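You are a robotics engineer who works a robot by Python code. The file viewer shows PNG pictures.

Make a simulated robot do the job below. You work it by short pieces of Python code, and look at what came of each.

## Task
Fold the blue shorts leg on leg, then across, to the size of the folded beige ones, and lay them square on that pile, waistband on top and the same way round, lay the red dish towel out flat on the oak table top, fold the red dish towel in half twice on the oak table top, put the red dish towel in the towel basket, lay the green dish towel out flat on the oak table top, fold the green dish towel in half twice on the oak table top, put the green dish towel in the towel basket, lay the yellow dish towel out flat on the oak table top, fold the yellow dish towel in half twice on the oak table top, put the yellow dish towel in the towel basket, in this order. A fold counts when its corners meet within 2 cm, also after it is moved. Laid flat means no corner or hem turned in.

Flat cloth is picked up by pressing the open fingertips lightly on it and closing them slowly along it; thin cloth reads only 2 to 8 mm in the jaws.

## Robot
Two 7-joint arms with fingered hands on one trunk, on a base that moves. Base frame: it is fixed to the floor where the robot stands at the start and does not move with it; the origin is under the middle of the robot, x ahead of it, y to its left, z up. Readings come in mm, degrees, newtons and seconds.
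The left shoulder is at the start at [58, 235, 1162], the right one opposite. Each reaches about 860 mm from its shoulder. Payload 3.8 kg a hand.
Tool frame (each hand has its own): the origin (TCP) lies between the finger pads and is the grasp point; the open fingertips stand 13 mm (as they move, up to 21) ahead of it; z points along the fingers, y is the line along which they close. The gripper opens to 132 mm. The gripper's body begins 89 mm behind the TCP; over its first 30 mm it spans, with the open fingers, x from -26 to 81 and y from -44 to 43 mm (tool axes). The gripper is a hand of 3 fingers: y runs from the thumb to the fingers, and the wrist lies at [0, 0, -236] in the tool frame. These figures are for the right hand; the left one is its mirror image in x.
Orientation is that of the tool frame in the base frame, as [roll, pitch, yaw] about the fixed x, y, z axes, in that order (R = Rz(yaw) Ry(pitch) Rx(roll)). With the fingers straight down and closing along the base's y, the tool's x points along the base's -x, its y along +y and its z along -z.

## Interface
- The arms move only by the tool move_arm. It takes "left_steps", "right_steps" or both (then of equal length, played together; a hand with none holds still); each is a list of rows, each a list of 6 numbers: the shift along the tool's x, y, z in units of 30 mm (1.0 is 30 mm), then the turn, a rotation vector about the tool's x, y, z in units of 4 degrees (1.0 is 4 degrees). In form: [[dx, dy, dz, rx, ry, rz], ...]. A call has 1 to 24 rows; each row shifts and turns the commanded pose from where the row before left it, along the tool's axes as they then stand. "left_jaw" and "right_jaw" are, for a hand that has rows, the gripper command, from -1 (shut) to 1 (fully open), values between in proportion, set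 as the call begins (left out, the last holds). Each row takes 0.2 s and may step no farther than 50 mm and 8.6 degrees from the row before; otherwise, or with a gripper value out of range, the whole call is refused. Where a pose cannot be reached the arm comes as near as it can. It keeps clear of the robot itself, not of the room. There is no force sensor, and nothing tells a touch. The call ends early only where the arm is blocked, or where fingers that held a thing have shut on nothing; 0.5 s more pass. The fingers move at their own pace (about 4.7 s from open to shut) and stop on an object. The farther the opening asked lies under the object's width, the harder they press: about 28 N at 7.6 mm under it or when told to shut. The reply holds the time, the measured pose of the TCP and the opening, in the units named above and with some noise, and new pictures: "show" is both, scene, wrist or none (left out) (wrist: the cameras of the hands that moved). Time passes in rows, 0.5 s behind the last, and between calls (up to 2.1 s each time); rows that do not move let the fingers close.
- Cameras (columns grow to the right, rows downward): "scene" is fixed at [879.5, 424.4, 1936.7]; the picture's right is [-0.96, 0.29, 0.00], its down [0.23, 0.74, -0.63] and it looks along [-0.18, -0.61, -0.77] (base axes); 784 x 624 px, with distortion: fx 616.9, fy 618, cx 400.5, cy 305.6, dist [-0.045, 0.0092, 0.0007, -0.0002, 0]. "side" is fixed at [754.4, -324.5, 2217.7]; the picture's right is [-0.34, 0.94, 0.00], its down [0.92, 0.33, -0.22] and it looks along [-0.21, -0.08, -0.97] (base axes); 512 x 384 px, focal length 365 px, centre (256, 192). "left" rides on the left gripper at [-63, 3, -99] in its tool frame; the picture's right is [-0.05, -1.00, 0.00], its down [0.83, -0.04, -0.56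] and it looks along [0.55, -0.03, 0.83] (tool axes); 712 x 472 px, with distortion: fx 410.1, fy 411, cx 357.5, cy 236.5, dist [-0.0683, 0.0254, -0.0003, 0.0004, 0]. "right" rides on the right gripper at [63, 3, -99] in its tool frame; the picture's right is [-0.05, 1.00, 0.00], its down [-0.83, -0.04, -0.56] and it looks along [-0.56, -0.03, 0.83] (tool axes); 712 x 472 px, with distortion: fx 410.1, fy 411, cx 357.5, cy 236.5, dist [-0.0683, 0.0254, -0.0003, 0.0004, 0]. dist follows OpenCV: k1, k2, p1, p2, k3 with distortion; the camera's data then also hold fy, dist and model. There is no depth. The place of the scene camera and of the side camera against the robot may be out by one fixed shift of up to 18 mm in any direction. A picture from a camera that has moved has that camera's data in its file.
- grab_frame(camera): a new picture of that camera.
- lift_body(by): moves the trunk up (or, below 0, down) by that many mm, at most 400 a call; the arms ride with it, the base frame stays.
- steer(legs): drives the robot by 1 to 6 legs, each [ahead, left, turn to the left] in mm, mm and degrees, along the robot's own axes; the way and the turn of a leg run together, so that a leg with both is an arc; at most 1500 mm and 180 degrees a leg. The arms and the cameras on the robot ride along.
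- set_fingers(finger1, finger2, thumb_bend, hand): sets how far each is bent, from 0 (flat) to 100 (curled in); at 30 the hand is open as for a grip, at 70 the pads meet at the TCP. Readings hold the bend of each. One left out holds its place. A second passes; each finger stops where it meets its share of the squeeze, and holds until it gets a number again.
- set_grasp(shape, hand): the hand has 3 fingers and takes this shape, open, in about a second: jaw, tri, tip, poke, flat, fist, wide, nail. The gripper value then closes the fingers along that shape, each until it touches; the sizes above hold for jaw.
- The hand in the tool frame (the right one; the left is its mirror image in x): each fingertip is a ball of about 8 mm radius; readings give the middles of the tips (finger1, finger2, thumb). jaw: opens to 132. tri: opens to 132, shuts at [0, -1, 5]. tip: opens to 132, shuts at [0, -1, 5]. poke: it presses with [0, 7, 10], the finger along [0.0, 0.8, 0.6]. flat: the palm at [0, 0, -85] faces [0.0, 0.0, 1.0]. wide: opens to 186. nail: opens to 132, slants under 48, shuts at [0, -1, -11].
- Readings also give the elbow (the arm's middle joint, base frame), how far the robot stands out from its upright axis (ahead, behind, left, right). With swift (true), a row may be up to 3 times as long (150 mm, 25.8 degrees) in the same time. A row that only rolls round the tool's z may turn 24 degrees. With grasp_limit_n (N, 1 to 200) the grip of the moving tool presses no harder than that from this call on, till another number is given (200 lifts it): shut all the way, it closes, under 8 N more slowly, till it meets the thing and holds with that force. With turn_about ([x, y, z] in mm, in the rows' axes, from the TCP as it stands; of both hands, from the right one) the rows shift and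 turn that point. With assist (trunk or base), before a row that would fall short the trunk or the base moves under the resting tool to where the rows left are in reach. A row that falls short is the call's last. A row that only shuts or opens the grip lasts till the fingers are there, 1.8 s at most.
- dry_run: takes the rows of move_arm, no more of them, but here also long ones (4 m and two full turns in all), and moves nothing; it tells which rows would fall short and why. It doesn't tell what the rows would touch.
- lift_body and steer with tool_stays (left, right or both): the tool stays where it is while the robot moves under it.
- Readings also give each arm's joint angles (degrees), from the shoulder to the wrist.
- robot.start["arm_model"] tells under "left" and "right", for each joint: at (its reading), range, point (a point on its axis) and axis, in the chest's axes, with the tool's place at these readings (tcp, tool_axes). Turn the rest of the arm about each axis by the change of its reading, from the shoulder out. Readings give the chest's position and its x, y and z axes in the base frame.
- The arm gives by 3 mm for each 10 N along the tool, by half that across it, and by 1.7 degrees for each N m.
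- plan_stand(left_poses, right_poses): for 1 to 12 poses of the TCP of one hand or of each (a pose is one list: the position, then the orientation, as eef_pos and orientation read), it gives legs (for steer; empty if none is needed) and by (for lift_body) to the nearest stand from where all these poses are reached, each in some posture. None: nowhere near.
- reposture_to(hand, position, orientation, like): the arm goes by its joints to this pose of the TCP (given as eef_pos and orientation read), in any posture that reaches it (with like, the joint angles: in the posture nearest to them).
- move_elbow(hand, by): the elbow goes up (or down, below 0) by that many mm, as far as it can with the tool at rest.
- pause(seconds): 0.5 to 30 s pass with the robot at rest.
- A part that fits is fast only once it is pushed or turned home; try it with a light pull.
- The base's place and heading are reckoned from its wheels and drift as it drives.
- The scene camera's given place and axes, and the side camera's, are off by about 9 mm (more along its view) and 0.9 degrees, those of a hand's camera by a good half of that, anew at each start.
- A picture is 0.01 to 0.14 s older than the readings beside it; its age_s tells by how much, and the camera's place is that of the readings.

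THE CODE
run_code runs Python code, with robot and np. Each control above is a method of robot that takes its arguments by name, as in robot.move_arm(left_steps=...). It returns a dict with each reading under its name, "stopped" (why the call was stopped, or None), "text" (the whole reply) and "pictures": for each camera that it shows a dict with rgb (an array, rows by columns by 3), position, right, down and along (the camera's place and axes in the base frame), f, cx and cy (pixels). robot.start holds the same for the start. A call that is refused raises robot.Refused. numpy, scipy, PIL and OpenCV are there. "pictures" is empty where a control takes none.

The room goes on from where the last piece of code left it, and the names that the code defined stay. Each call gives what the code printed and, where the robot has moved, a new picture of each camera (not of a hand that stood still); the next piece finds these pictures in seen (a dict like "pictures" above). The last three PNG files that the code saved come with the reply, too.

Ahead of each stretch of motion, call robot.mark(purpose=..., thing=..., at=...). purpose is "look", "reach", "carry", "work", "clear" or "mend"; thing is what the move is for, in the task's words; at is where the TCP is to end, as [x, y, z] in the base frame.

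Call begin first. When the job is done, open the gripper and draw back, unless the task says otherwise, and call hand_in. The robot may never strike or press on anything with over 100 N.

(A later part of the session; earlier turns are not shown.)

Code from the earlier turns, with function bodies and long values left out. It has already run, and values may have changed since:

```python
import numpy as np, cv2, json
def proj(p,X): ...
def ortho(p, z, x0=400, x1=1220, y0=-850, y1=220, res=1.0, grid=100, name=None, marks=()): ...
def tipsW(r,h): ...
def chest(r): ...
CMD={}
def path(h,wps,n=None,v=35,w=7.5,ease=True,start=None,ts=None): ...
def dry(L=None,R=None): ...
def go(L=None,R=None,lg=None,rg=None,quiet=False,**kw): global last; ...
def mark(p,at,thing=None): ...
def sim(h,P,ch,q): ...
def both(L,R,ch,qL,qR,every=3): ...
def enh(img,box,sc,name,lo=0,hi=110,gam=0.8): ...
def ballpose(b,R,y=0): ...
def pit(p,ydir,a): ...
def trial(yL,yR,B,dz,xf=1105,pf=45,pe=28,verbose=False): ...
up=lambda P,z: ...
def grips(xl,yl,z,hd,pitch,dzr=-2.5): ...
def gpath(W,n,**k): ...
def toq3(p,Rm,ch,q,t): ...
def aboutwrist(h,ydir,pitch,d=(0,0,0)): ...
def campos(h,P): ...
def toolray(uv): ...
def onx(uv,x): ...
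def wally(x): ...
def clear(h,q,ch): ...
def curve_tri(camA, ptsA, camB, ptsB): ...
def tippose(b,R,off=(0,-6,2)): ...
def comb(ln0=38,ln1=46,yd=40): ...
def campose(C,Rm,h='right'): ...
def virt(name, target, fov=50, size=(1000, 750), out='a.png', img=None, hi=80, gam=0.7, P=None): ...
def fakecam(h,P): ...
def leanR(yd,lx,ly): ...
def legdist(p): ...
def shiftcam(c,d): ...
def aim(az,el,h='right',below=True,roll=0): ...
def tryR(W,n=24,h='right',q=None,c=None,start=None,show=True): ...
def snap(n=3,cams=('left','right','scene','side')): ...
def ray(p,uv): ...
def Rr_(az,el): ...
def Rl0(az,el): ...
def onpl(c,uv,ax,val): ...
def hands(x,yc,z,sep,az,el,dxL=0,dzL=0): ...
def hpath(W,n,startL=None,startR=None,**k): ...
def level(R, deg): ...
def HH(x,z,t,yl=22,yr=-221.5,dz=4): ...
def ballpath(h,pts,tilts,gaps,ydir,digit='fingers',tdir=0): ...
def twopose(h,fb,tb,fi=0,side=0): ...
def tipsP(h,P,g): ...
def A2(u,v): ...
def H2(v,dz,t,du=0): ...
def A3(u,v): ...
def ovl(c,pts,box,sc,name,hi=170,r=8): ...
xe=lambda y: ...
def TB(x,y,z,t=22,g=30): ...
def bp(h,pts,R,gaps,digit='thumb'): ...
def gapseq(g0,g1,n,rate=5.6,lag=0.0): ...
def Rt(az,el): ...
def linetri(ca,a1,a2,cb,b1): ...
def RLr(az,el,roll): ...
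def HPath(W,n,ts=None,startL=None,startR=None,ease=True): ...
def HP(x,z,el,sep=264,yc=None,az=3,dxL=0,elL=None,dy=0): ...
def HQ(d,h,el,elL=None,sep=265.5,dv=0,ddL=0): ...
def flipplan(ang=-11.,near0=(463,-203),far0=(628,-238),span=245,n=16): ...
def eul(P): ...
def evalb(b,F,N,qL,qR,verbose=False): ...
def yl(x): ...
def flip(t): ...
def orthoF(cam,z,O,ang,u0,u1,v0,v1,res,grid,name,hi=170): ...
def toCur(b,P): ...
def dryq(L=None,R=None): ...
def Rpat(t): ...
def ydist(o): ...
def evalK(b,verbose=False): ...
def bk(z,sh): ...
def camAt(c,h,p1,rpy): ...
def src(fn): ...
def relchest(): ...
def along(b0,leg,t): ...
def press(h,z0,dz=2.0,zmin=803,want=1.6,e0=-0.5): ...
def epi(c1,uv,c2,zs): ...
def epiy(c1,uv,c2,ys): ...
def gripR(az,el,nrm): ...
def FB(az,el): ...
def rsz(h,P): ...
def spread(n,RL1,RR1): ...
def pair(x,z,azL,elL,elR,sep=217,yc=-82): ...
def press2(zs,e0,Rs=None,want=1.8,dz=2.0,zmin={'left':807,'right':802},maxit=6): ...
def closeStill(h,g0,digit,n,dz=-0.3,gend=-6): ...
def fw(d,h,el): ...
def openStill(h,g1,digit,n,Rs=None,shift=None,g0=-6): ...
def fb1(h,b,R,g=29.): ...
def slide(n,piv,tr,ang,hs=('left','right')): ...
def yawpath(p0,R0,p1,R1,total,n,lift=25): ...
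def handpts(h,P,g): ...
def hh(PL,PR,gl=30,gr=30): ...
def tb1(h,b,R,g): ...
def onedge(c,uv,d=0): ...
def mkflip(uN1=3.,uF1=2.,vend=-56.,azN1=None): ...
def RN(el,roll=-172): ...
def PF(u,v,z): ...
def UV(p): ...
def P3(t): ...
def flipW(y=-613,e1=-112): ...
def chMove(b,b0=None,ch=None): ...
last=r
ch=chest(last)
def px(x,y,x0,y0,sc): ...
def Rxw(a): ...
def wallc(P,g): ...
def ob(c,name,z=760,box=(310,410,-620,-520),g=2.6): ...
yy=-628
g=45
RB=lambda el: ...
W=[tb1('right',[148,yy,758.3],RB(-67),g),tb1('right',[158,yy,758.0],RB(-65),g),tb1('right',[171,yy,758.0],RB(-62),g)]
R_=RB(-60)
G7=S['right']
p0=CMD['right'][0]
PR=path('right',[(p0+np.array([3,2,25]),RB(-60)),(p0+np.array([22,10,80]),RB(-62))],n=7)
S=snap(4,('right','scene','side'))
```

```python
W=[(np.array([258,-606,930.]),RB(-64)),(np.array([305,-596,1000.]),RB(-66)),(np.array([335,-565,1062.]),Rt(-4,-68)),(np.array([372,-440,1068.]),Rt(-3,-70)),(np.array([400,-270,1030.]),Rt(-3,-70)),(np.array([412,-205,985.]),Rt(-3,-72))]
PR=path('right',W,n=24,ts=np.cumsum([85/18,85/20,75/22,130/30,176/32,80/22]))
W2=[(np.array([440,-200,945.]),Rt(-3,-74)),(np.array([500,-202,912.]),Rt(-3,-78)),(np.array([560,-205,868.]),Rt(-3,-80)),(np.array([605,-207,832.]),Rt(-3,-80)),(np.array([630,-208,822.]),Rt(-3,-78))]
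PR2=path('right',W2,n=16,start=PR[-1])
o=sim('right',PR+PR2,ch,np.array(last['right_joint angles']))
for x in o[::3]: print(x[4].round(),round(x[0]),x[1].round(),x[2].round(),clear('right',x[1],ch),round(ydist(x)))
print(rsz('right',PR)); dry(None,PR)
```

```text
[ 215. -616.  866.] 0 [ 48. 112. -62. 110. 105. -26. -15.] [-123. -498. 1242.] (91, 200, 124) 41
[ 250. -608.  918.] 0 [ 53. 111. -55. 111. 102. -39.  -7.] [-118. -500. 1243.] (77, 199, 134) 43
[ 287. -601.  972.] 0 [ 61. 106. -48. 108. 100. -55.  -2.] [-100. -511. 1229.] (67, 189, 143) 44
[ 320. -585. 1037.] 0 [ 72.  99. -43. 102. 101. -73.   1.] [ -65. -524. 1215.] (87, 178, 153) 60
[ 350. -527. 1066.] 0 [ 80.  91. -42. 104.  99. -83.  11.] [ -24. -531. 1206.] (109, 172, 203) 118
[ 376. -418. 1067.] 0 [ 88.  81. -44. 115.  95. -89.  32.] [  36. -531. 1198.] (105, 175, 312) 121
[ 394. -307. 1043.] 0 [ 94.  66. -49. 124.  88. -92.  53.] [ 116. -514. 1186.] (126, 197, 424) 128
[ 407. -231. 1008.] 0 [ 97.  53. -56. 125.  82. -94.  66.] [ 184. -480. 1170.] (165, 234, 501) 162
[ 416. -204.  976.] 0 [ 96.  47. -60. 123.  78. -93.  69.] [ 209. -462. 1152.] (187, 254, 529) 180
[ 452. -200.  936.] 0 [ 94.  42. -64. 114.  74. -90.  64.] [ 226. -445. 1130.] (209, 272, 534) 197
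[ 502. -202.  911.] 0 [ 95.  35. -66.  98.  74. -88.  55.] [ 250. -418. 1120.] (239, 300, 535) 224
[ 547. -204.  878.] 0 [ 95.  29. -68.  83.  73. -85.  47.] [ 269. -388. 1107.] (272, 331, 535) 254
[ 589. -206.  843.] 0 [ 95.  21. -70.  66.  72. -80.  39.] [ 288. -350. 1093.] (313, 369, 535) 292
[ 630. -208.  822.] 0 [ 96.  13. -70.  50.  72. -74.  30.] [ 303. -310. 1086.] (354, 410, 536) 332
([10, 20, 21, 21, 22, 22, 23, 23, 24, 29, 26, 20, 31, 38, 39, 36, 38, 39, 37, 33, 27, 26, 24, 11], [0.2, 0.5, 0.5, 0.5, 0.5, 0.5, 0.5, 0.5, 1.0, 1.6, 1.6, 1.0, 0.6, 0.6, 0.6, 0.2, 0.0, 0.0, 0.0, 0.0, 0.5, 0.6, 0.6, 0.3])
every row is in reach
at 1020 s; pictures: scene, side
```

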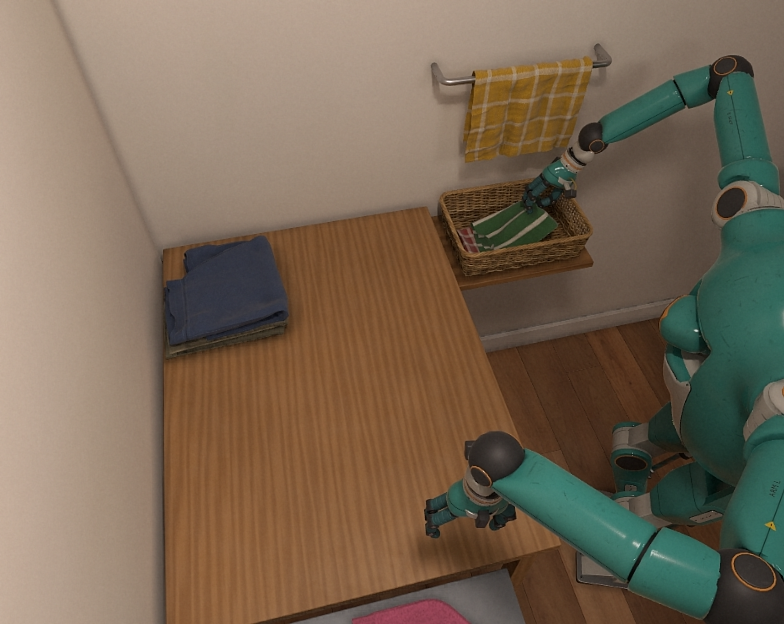

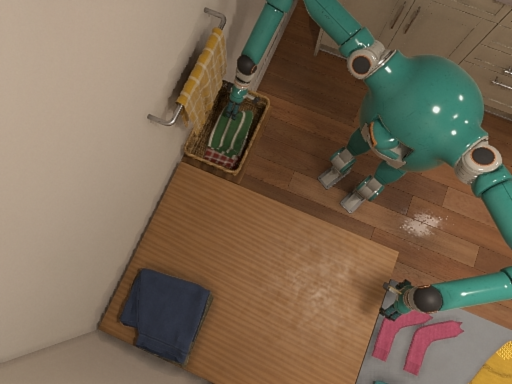

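```python
PL=path('left',[(np.array([545,-15,935.]),Rl0(-3,-88))],n=24)
print(min(hh(PL,PR,30,0)))
both(PL,PR,ch,np.array(last['left_joint angles']),np.array(last['right_joint angles']),every=8)
if dry(PL,PR):
    mark('mend',PR[-1][0])
    go(PL,PR,lg=26,quiet=True)
    S=snap(3)
    c=np.array(proj(S['scene'],np.array([[415,-205,890.]])))[0].astype(int)
    enh(S['scene']['rgb'],(c[0]-80,c[1]-80,c[0]+80,c[1]+80),5,'a.png',hi=200)
    enh(S['left']['rgb'],(356,0,712,300),2.6,'b.png',hi=170)
    print(last['right_fingertips'])
```

```text
115
0 L 0 [681. 128. 959.] [ 106.   91.  -91.  101.  -80.   77. -134.] R 0 [ 215. -616.  866.] [ 48. 112. -62. 110. 105. -26. -15.] elR [-123. -498. 1242.] d 918
8 L 0 [633.  77. 951.] [ 107.   86.  -91.  110.  -81.   77. -117.] R 0 [ 311. -593. 1012.] [ 67. 101. -45. 104. 100. -67.   0.] elR [ -78. -520. 1218.] d 755
16 L 0 [584.  26. 942.] [ 109.   79.  -91.  115.  -82.   77. -100.] R 0 [ 383. -381. 1062.] [ 90.  76. -45. 119.  93. -90.  39.] elR [  60. -528. 1195.] d 463
23 L 0 [545. -15. 935.] [110.  72. -91. 117. -82.  76. -87.] R 0 [ 412. -205.  985.] [ 97.  48. -59. 125.  79. -94.  70.] elR [ 206. -464. 1157.] d 258
every row is in reach
  err left [-0.3  0.   0.5] [ 0.2  0.1 -0.1] gap 26.1 tipz [930.9 931.  931. ]
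  err right [-1.3 -0.4 -0. ] [ 0.1 -0.1 -0. ] gap 0.0 tipz [982.1 981.6 977.2]
[[11.8, 5.2, 4.8], [-12.3, 4.9, 5.2], [0.2, -8.1, 5.6]]
at 1026 s; pictures: scene, right, left, side, a.png, b.png
```

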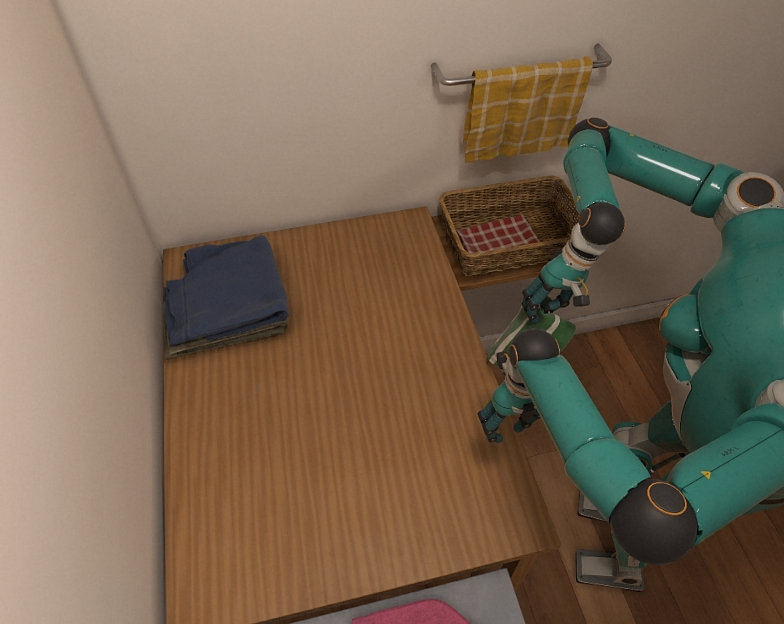

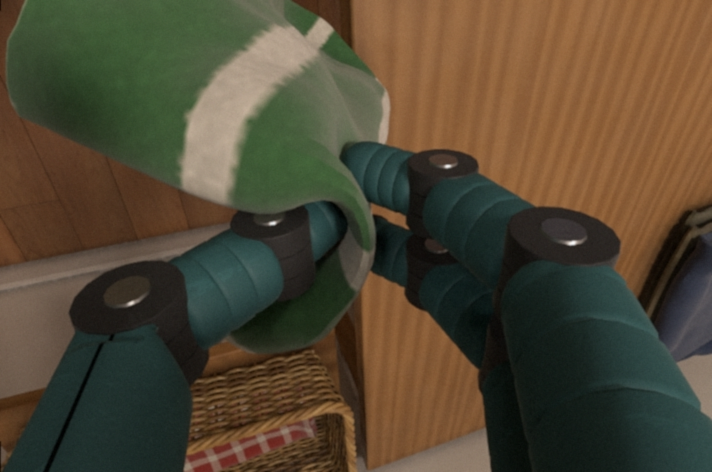

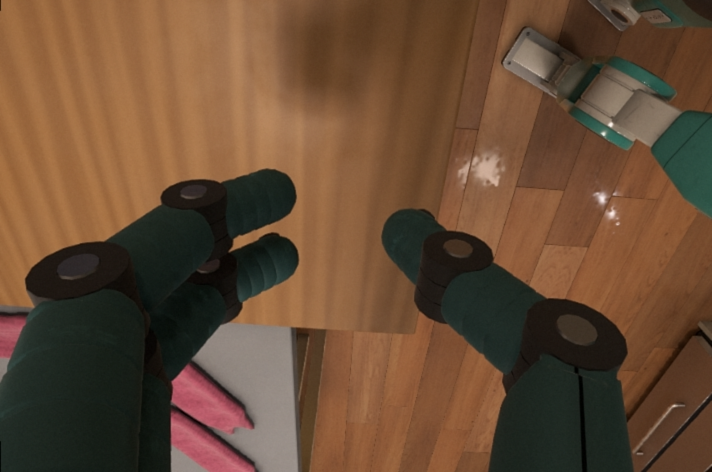

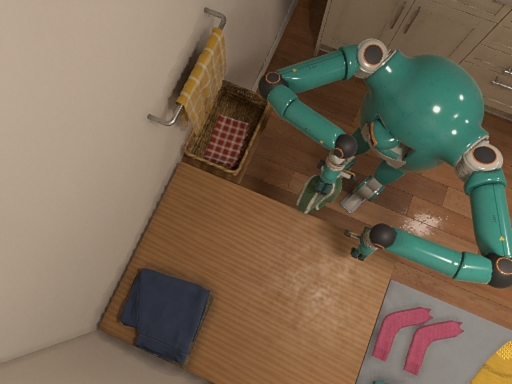

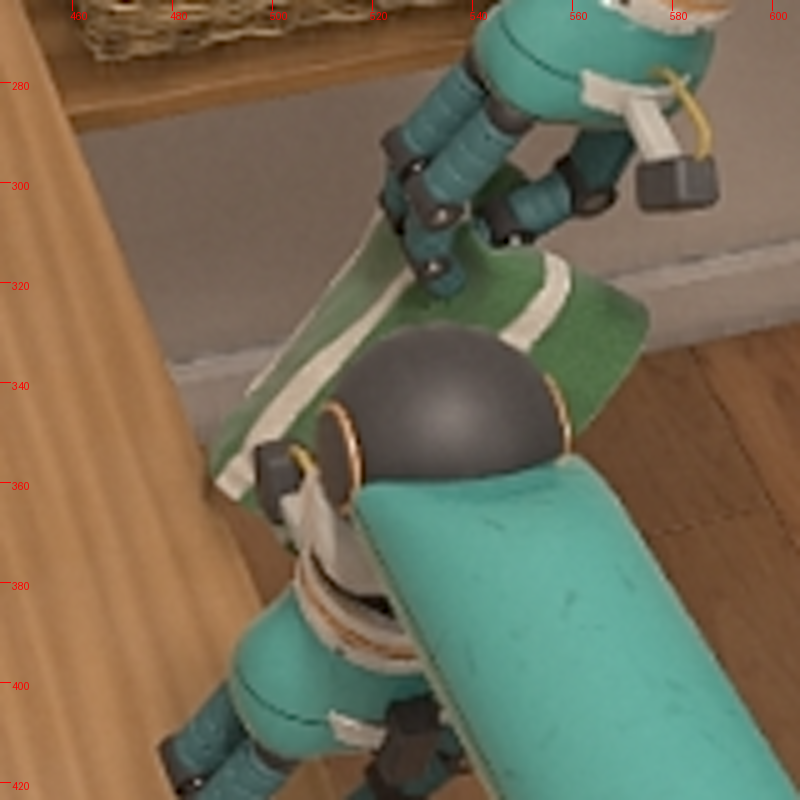

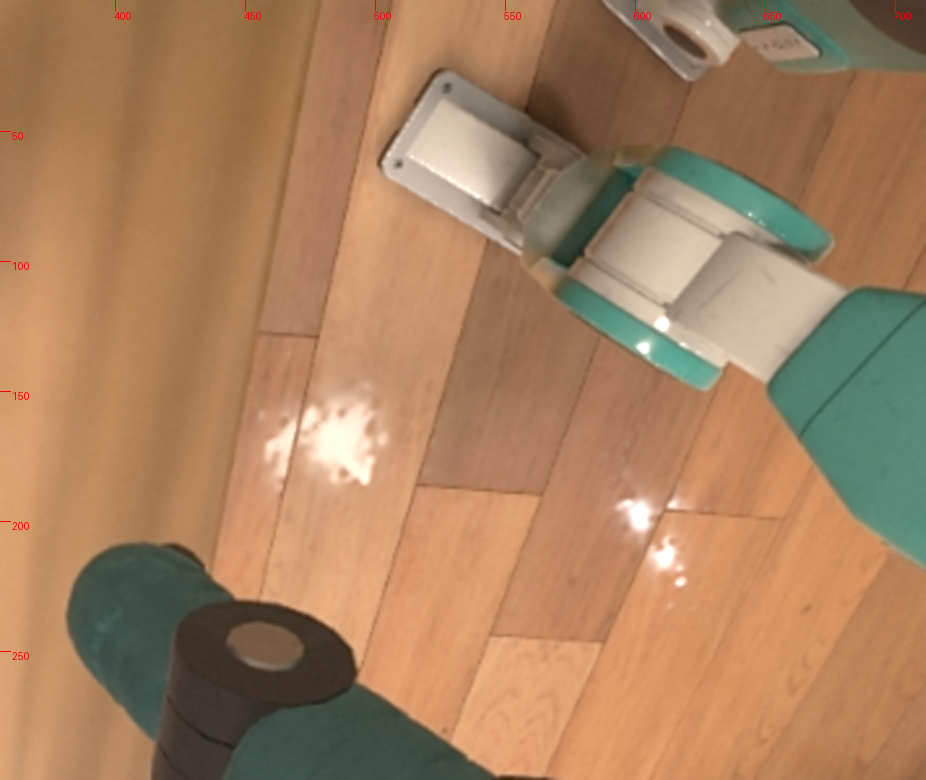

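```python
W2=[(np.array([432,-203,945.]),Rt(-3,-76)),(np.array([490,-204,915.]),Rt(-3,-84)),(np.array([545,-206,876.]),Rt(-3,-93)),(np.array([588,-208,842.]),Rt(-3,-101)),(np.array([610,-209,827.]),Rt(-3,-105))]
PR=path('right',W2,n=18)
PL=path('left',[(np.array([560,40,935.]),Rl0(-3,-88))],n=8); PL+= [PL[-1]]*10
print(hh(PL,PR,30,0))
both(PL,PR,ch,np.array(last['left_joint angles']),np.array(last['right_joint angles']),every=6)
if dry(PL,PR):
    mark('mend',PR[-1][0])
    go(PL,PR,quiet=True)
    S=snap(3)
    ortho(S['scene'],805,400,700,-330,-50,res=0.4,grid=20,name='a.png')
    ortho(S['side'],805,400,700,-330,-50,res=0.4,grid=20,name='b.png')
```

```text
[116, 119, 115, 110, 104, 98, 95, 91, 86, 84, 84, 87, 93, 102, 112, 123, 136, 143]
0 L 0 [546. -11. 935.] [109.  73. -89. 117. -83.  77. -88.] R 0 [ 414. -204.  977.] [ 98.  48. -61. 124.  79. -92.  70.] elR [ 207. -463. 1159.] d 260
6 L 0 [559.  36. 935.] [108.  81. -90. 120. -83.  76. -93.] R 0 [ 480. -204.  920.] [ 97.  37. -67.  99.  80. -90.  56.] elR [ 248. -422. 1133.] d 260
12 L 0 [560.  40. 935.] [107.  82. -90. 121. -83.  76. -94.] R 0 [ 555. -206.  868.] [100.  18. -71.  56.  85. -92.  32.] elR [ 302. -328. 1117.] d 249
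15 L 0 [560.  40. 935.] [107.  82. -90. 121. -83.  76. -94.] R 12 [ 591. -208.  840.] [105.  -3. -72.  11.  87. -91.   9.] elR [ 323. -211. 1114.] d 251
16 L 0 [560.  40. 935.] [107.  82. -90. 121. -83.  76. -94.] R 27 [ 604. -209.  831.] [105.  -3. -74.  11.  88. -90.   9.] elR [ 323. -212. 1111.] d 252
17 L 0 [560.  40. 935.] [107.  82. -90. 121. -83.  76. -94.] R 35 [ 610. -209.  827.] [104.  -3. -76.  11.  90. -89.   9.] elR [ 323. -212. 1109.] d 253
right hand would fall short: row 16, 17, 18 (row 16: the arm is stretched; short by 13.0 mm and 2.0 degrees; no clear posture reaches the last pose from here; it does with the base 100.0 mm ahead and 0.0 to the left and the trunk moved by -150.0; it does with the tool turned by [-2.0, -30.0, 0.0] degrees about the base axes; with assist the robot looks for a place from which the rows are in reach)
at 1026 s; pictures: scene, side
```

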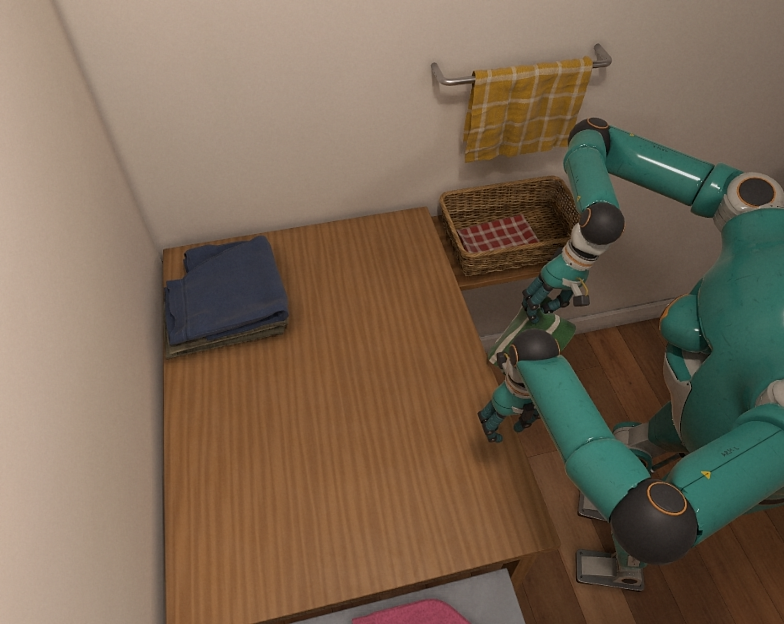

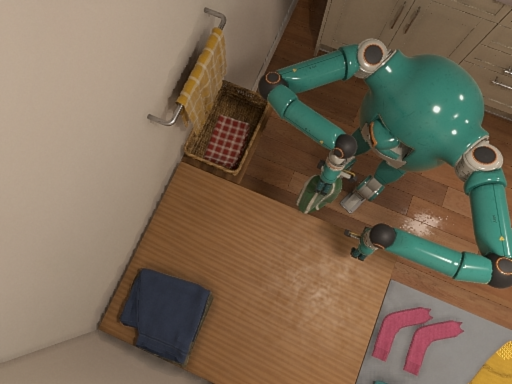

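```python
W2=[(np.array([432,-203,945.]),Rt(-3,-76)),(np.array([490,-204,915.]),Rt(-3,-82)),(np.array([545,-206,876.]),Rt(-3,-86)),(np.array([588,-208,842.]),Rt(-3,-87)),(np.array([612,-209,827.]),Rt(-3,-86))]
PR=path('right',W2,n=18)
print(min(hh(PL,PR,30,0)))
both(PL,PR,ch,np.array(last['left_joint angles']),np.array(last['right_joint angles']),every=9)
if dry(PL,PR):
    mark('mend',PR[-1][0])
    go(PL,PR,quiet=True)
    S=snap(3)
    ortho(S['scene'],805,400,700,-330,-50,res=0.4,grid=20,name='a.png')
    ortho(S['side'],805,400,700,-330,-50,res=0.4,grid=20,name='b.png')
```

```text
86
0 L 0 [546. -11. 935.] [109.  73. -89. 117. -83.  77. -88.] R 0 [ 414. -204.  977.] [ 98.  48. -61. 124.  79. -92.  70.] elR [ 207. -463. 1159.] d 260
9 L 0 [560.  40. 935.] [107.  82. -90. 121. -83.  76. -94.] R 0 [ 519. -205.  895.] [ 97.  31. -69.  86.  79. -88.  49.] elR [ 266. -396. 1122.] d 251
17 L 0 [560.  40. 935.] [107.  82. -90. 121. -83.  76. -94.] R 0 [ 612. -209.  827.] [ 99.  11. -71.  42.  79. -81.  25.] elR [ 310. -292. 1098.] d 251
every row is in reach
  err left [-0.1  0.1  0.5] [ 0.2  0.1 -0.1] gap 26.1 tipz [930.9 931.  931. ]
  err right [-2.1 -0.3  0.1] [0.  0.1 0. ] gap 0.0 tipz [822.7 822.2 821. ]
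at 1030 s; pictures: scene, right, left, side, a.png, b.png
```

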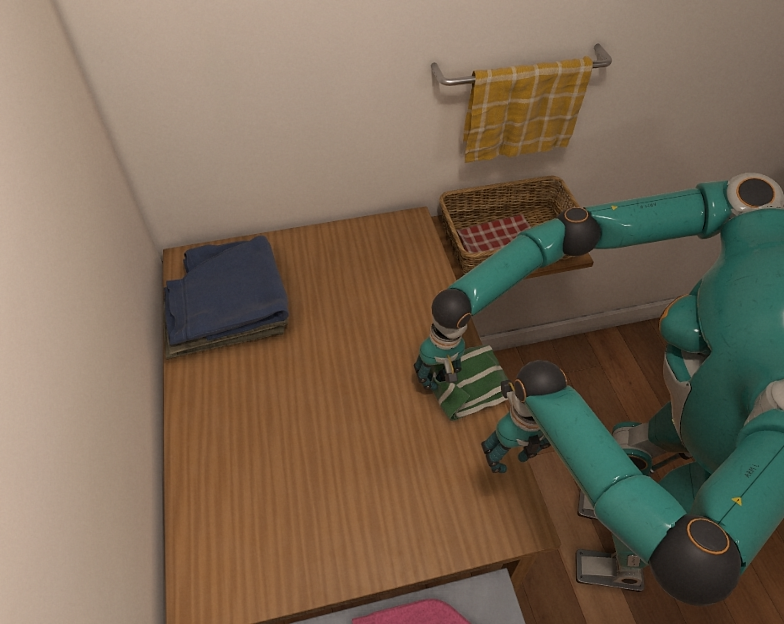

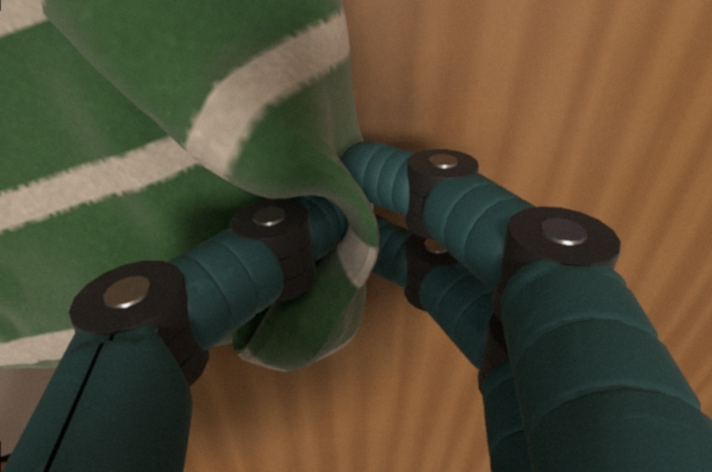

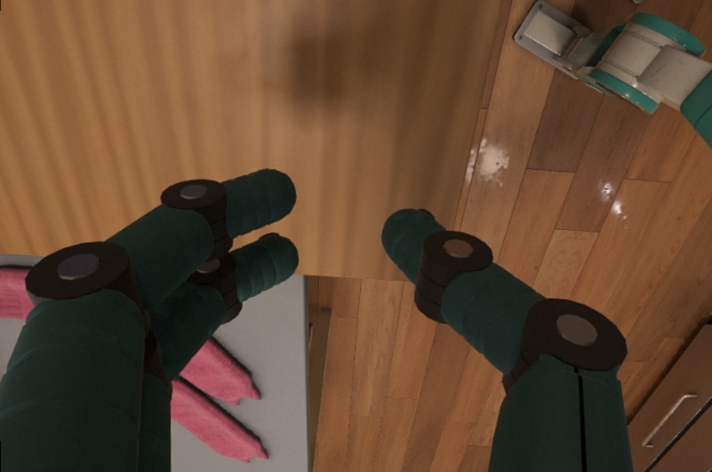

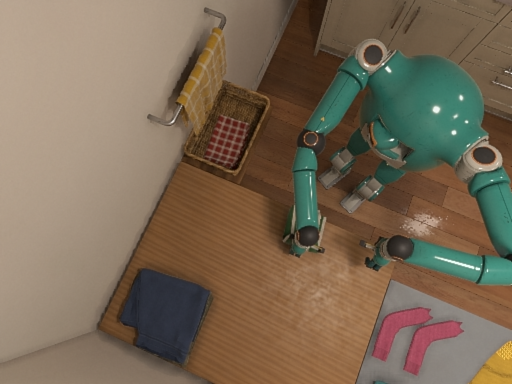

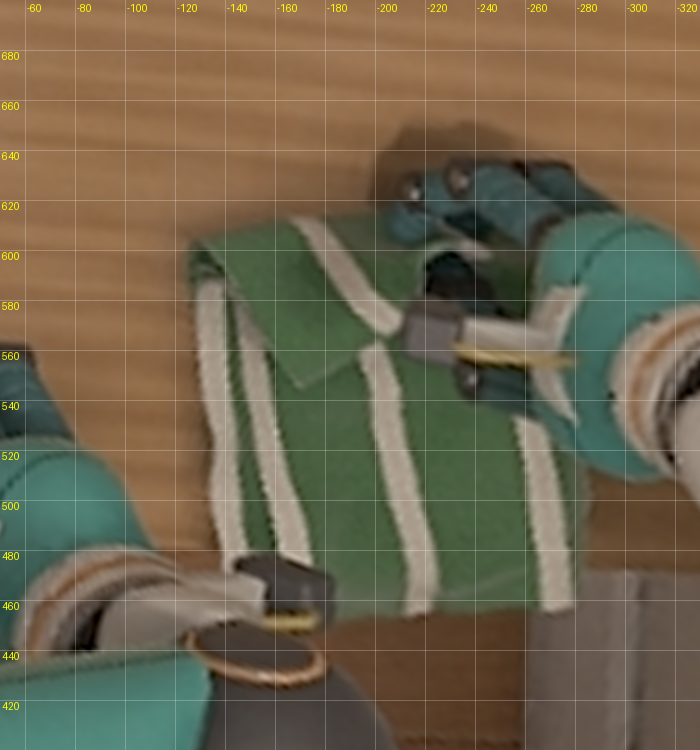

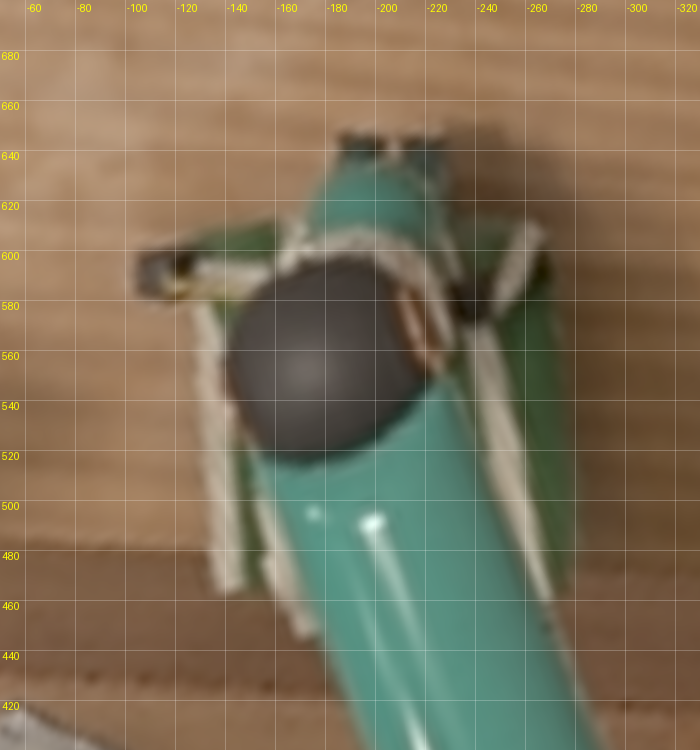

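```python
Rs=[Rt(-3,e) for e in np.linspace(-85,-74,7)]
P2=openStill('right',26,'thumb',7,Rs=Rs,shift=np.array([8,0,3.]),g0=-3)
mark('mend',P2[-1][0])
go(None,P2,rg=26,quiet=True)
S=snap(3)
ortho(S['scene'],805,400,700,-330,-50,res=0.4,grid=20,name='a.png')
print(tipsW(last,'right').round())
```

```text
err right [-1.4 -0.  -0.1] [-0.2  0.1 -0. ] gap 26.1 tipz [836.1 835.9 824.8]
[[ 654. -199.  836.]
 [ 652. -223.  836.]
 [ 612. -209.  825.]]
at 1032 s; pictures: scene, right, side, a.png
```

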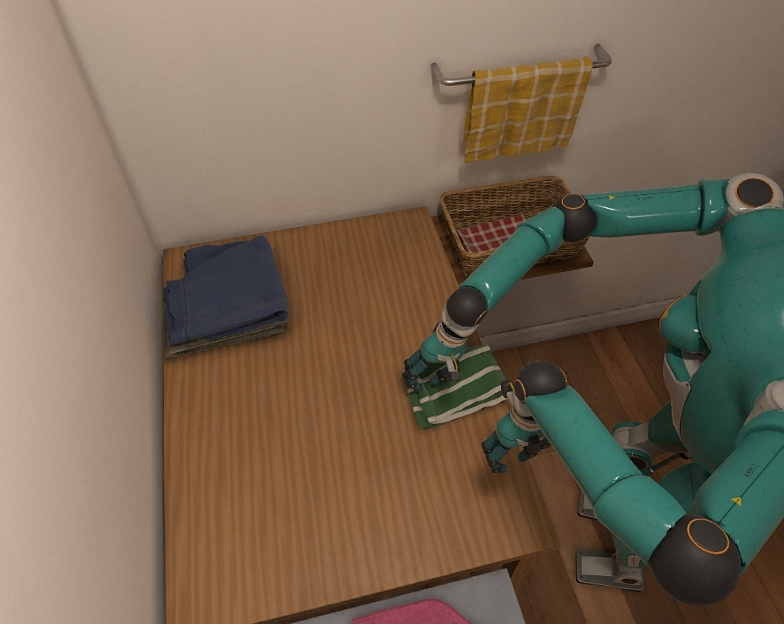

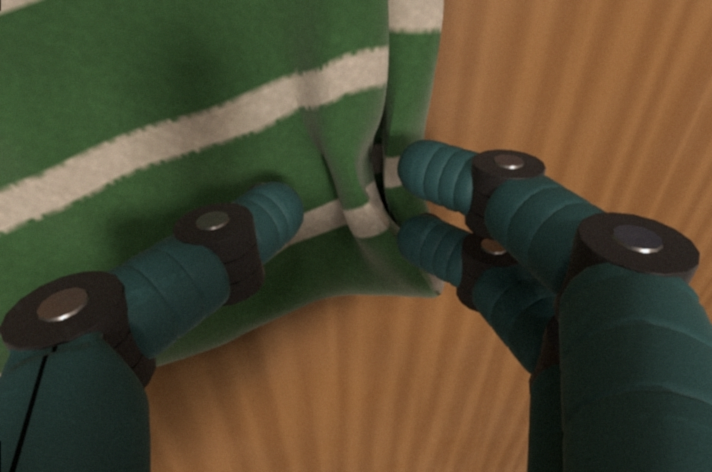

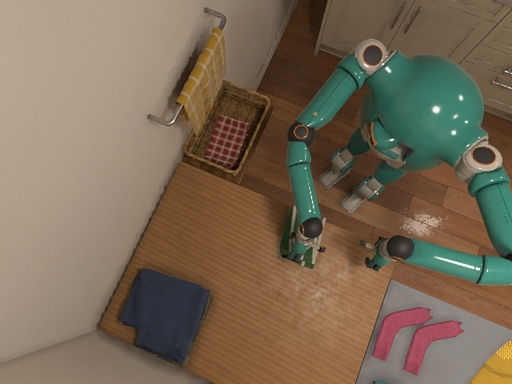

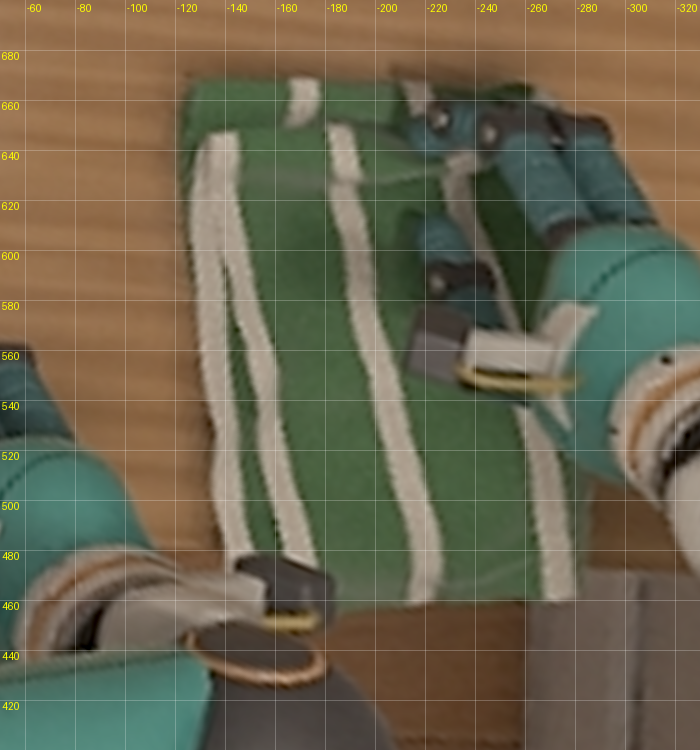

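```python
p0=CMD['right'][0]
PR=path('right',[(p0+np.array([0,0,30]),Rt(-3,-73)),(np.array([575,-185,882.]),Rt(-3,-70)),(np.array([490,-150,880.]),Rt(-3,-66))],n=10)
print(hh([CMD['left']]*10,PR,26,26))
mark('mend',PR[-1][0])
go(None,PR,quiet=True)
S=snap(4); H1=S['right']
ortho(H1,806,400,700,-310,-90,res=0.33,grid=20,name='a.png')
ortho(S['scene'],805,400,700,-330,-50,res=0.4,grid=20,name='b.png')
```

```text
[116, 106, 94, 78, 68, 65, 67, 73, 83, 89]
  err right [-0.6 -0.2 -0.3] [-0.1  0.4 -0.1] gap 26.1 tipz [883.6 883.3 866.9]
at 1035 s; pictures: scene, right, side, a.png, b.png
```

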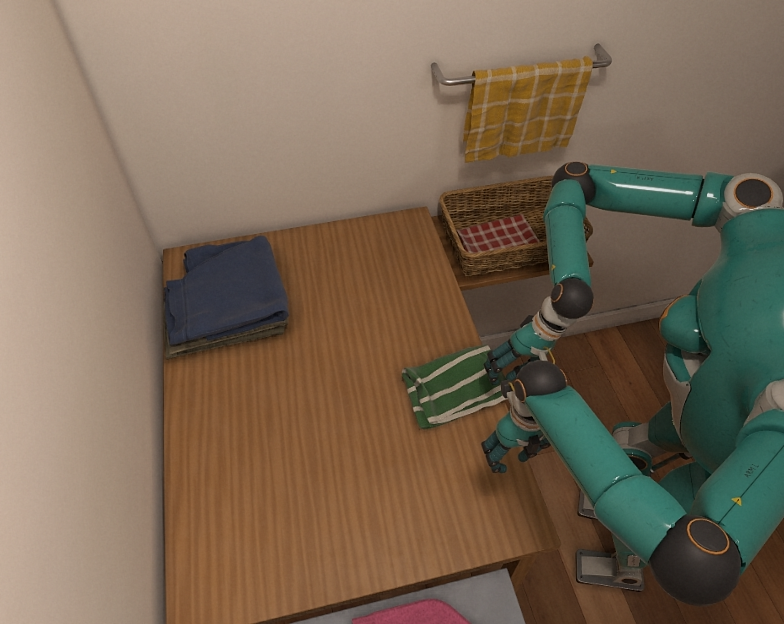

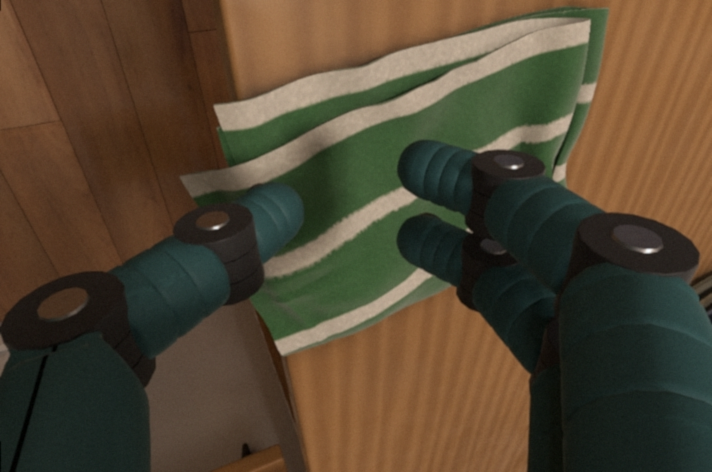

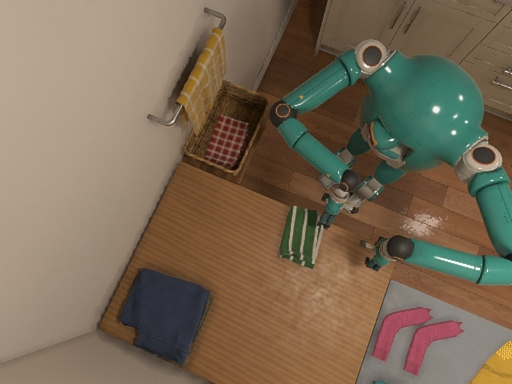

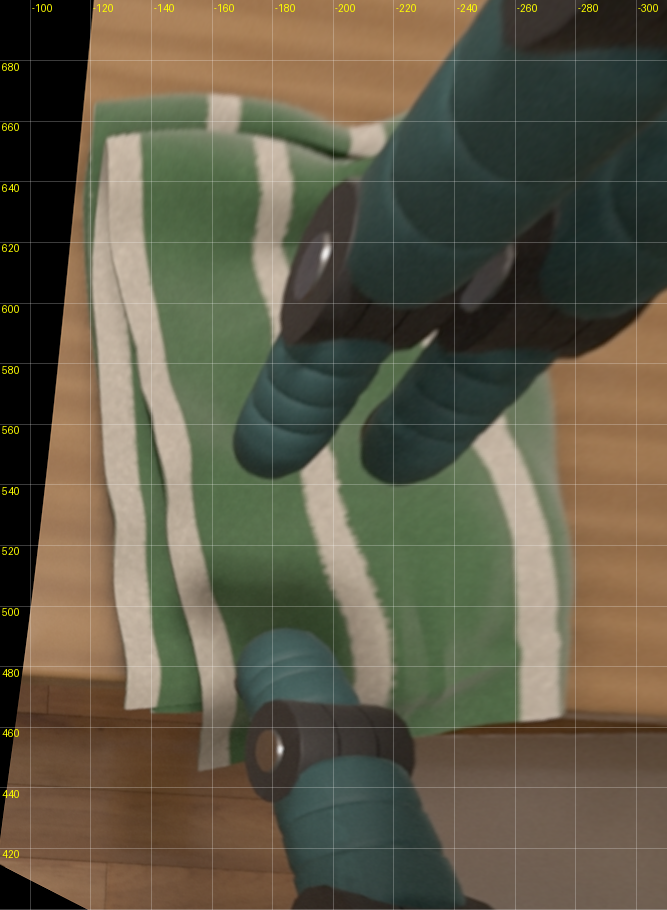

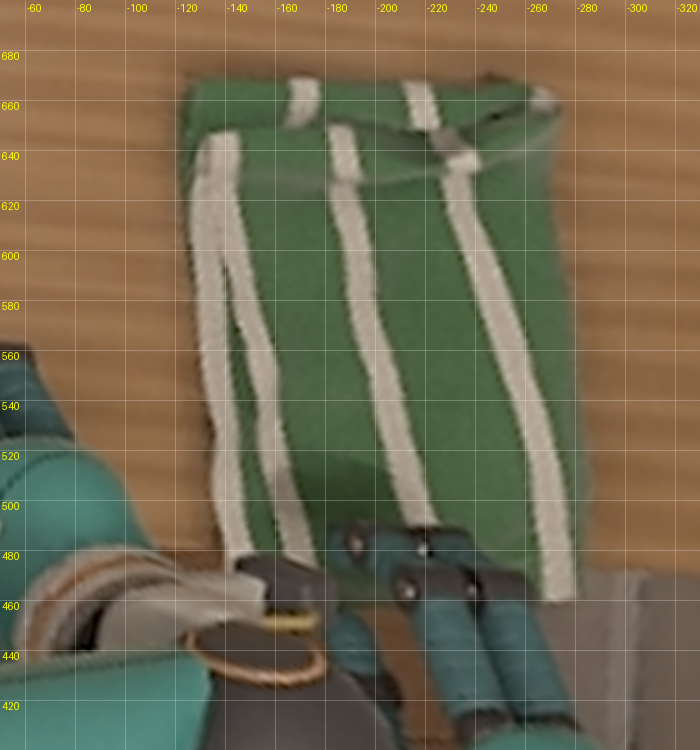

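```python
ch=chest(last); qL=np.array(last['left_joint angles'])
for gr,elr,azr in [(26,-58,-3),(12,-58,-3),(12,-55,-25),(12,-55,20)]:
    pr=tb1('right',[489,-95,808],Rt(azr,elr),gr); out=[]
    for azl,ell,gl_ in [(-3,-80,26),(-3,-78,12),(40,-78,14),(87,-78,14)]:
        pl=tb1('left',[590,-122,814],Rl0(azl,ell),gl_)
        PL=path('left',[pl],n=20); o=sim('left',PL,ch,qL)
        out.append((hh([pl],[pr],gl_,gr)[0],round(o[-1][0]),int(o[-1][1][6])))
    print(gr,elr,azr,out)
```

```text
26 -58 -3 [(-5, 0, -86), (-9, 0, -82), (8, 0, -44), (14, 0, -5)]
12 -58 -3 [(3, 0, -86), (0, 0, -82), (17, 0, -44), (23, 0, -5)]
12 -55 -25 [(2, 0, -86), (-2, 0, -82), (18, 0, -44), (24, 0, -5)]
12 -55 20 [(14, 0, -86), (10, 0, -82), (24, 0, -44), (30, 0, -5)]
at 1035 s; pictures: none, as the robot has not moved
```

```python
RP=Rt(-3,-58); RLq=Rl0(87,-78)
n=13
PR=path('right',[tb1('right',[503,-139,845],Rt(-3,-61),12),tb1('right',[513,-134,822],RP,12),tb1('right',[513,-134,810.5],RP,12)],n=n)
PL=path('left',[(np.array([625,-20,915.]),Rl0(45,-84)),(np.array([640,-85,872.]),RLq)],n=n)
print(hh(PL,PR,20,20),rsz('left',PL))
both(PL,PR,ch,qL,np.array(last['right_joint angles']),every=6)
if dry(PL,PR):
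    mark('mend',PR[-1][0])
    go(PL,PR,lg=14,rg=12,quiet=True)
    print(tipsW(last,'right').round(1))
```

```text
[94, 85, 78, 74, 74, 74, 62, 53, 47, 45, 49, 55, 58] ([8, 16, 15, 15, 14, 13, 12, 13, 13, 14, 15, 15, 8], [3.8, 7.5, 7.5, 7.5, 7.5, 7.5, 7.5, 7.5, 7.5, 7.5, 7.5, 7.5, 3.8])
0 L 0 [567.  36. 935.] [109.  81. -91. 119. -83.  76. -91.] R 0 [ 492. -149.  878.] [ 94.  33. -75. 110.  58. -81.  73.] elR [ 255. -408. 1106.] d 244
6 L 0 [625. -21. 914.] [109.  66. -94.  99. -84.  78. -50.] R 0 [ 515. -139.  853.] [ 92.  30. -78. 107.  49. -77.  75.] elR [ 260. -396. 1087.] d 237
12 L 0 [640. -85. 872.] [108.  46. -97.  74. -79.  83. -15.] R 0 [ 523. -135.  822.] [ 89.  28. -81. 105.  42. -74.  77.] elR [ 258. -389. 1065.] d 241
every row is in reach
  err left [-0.6  0.5  0.5] [-0.2  0.1  0. ] gap 14.4 tipz [870.6 871.  865.1]
  err right [-1.5 -0.2 -0.4] [-0.2  0.4 -0.1] gap 11.3 tipz [824.5 824.3 811.1]
[[ 536.8 -123.6  824.5]
 [ 535.2 -147.6  824.3]
 [ 511.7 -134.7  811.1]]
at 1038 s; pictures: scene, right, left, side
```

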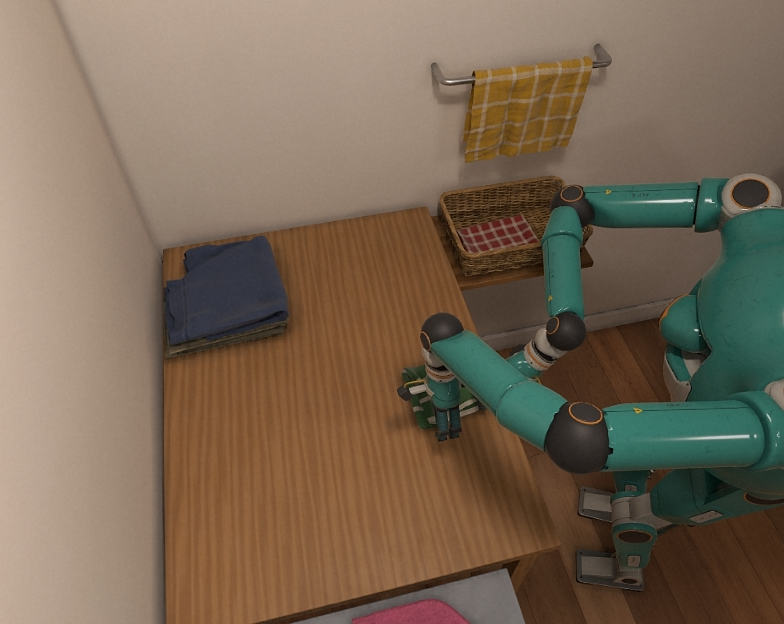

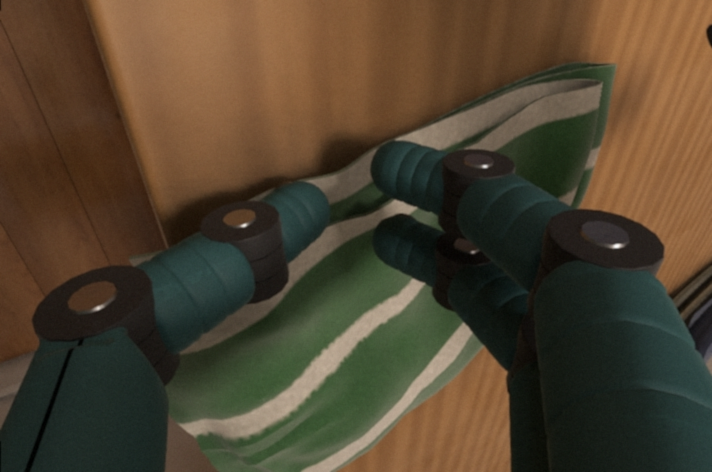

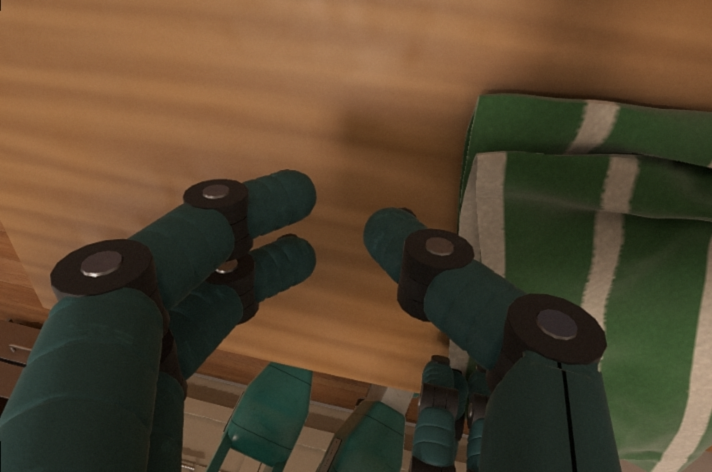

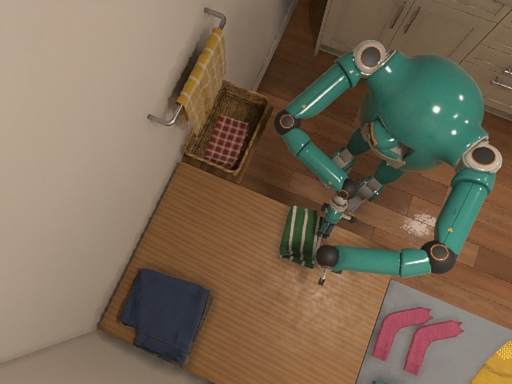

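```python
press2({'right':CMD['right'][0][2]-4},{'right':-0.4},want=1.8,zmin={'right':812})
p0=CMD['right'][0].copy()
ts=np.array([.08,.22,.4,.6,.78,.92,1])
PR=[(p0+np.array([-24,38,0])*t,RP) for t in ts]
mark('mend',PR[-1][0])
go(None,PR,quiet=True)
S=snap(4); H2=S['right']
ortho(H2,806,400,700,-270,-50,res=0.33,grid=20,name='a.png')
ortho(S['left'],808,400,700,-270,-50,res=0.33,grid=20,name='b.png')
print(tipsW(last,'right').round(1))
```

```text
err right [-1.5 -0.4  0. ] [-0.2  0.4 -0.2] gap 11.3 tipz [820.9 820.7 807.5]
right 818.0 preload 0.42 tipz [820.9 820.7 807.5]
  err right [-1.5  0.5  0.7] [-0.2  0.4 -0.1] gap 10.9 tipz [819.6 819.4 806.2]
right 816.0 preload 1.12 tipz [819.6 819.4 806.2]
  err right [-1.2  0.4  1.9] [-0.2  0.4 -0.1] gap 11.3 tipz [819.9 819.7 806.5]
right 815.1 preload 2.27 tipz [819.9 819.7 806.5]
  err right [-0.6  0.   2.2] [ 0.1 -0.  -0.2] gap 11.7 tipz [820.4 820.1 805.6]
[[ 513.7  -85.5  820.4]
 [ 512.1 -109.4  820.1]
 [ 486.8  -95.4  805.6]]
at 1042 s; pictures: scene, right, side, a.png, b.png
```

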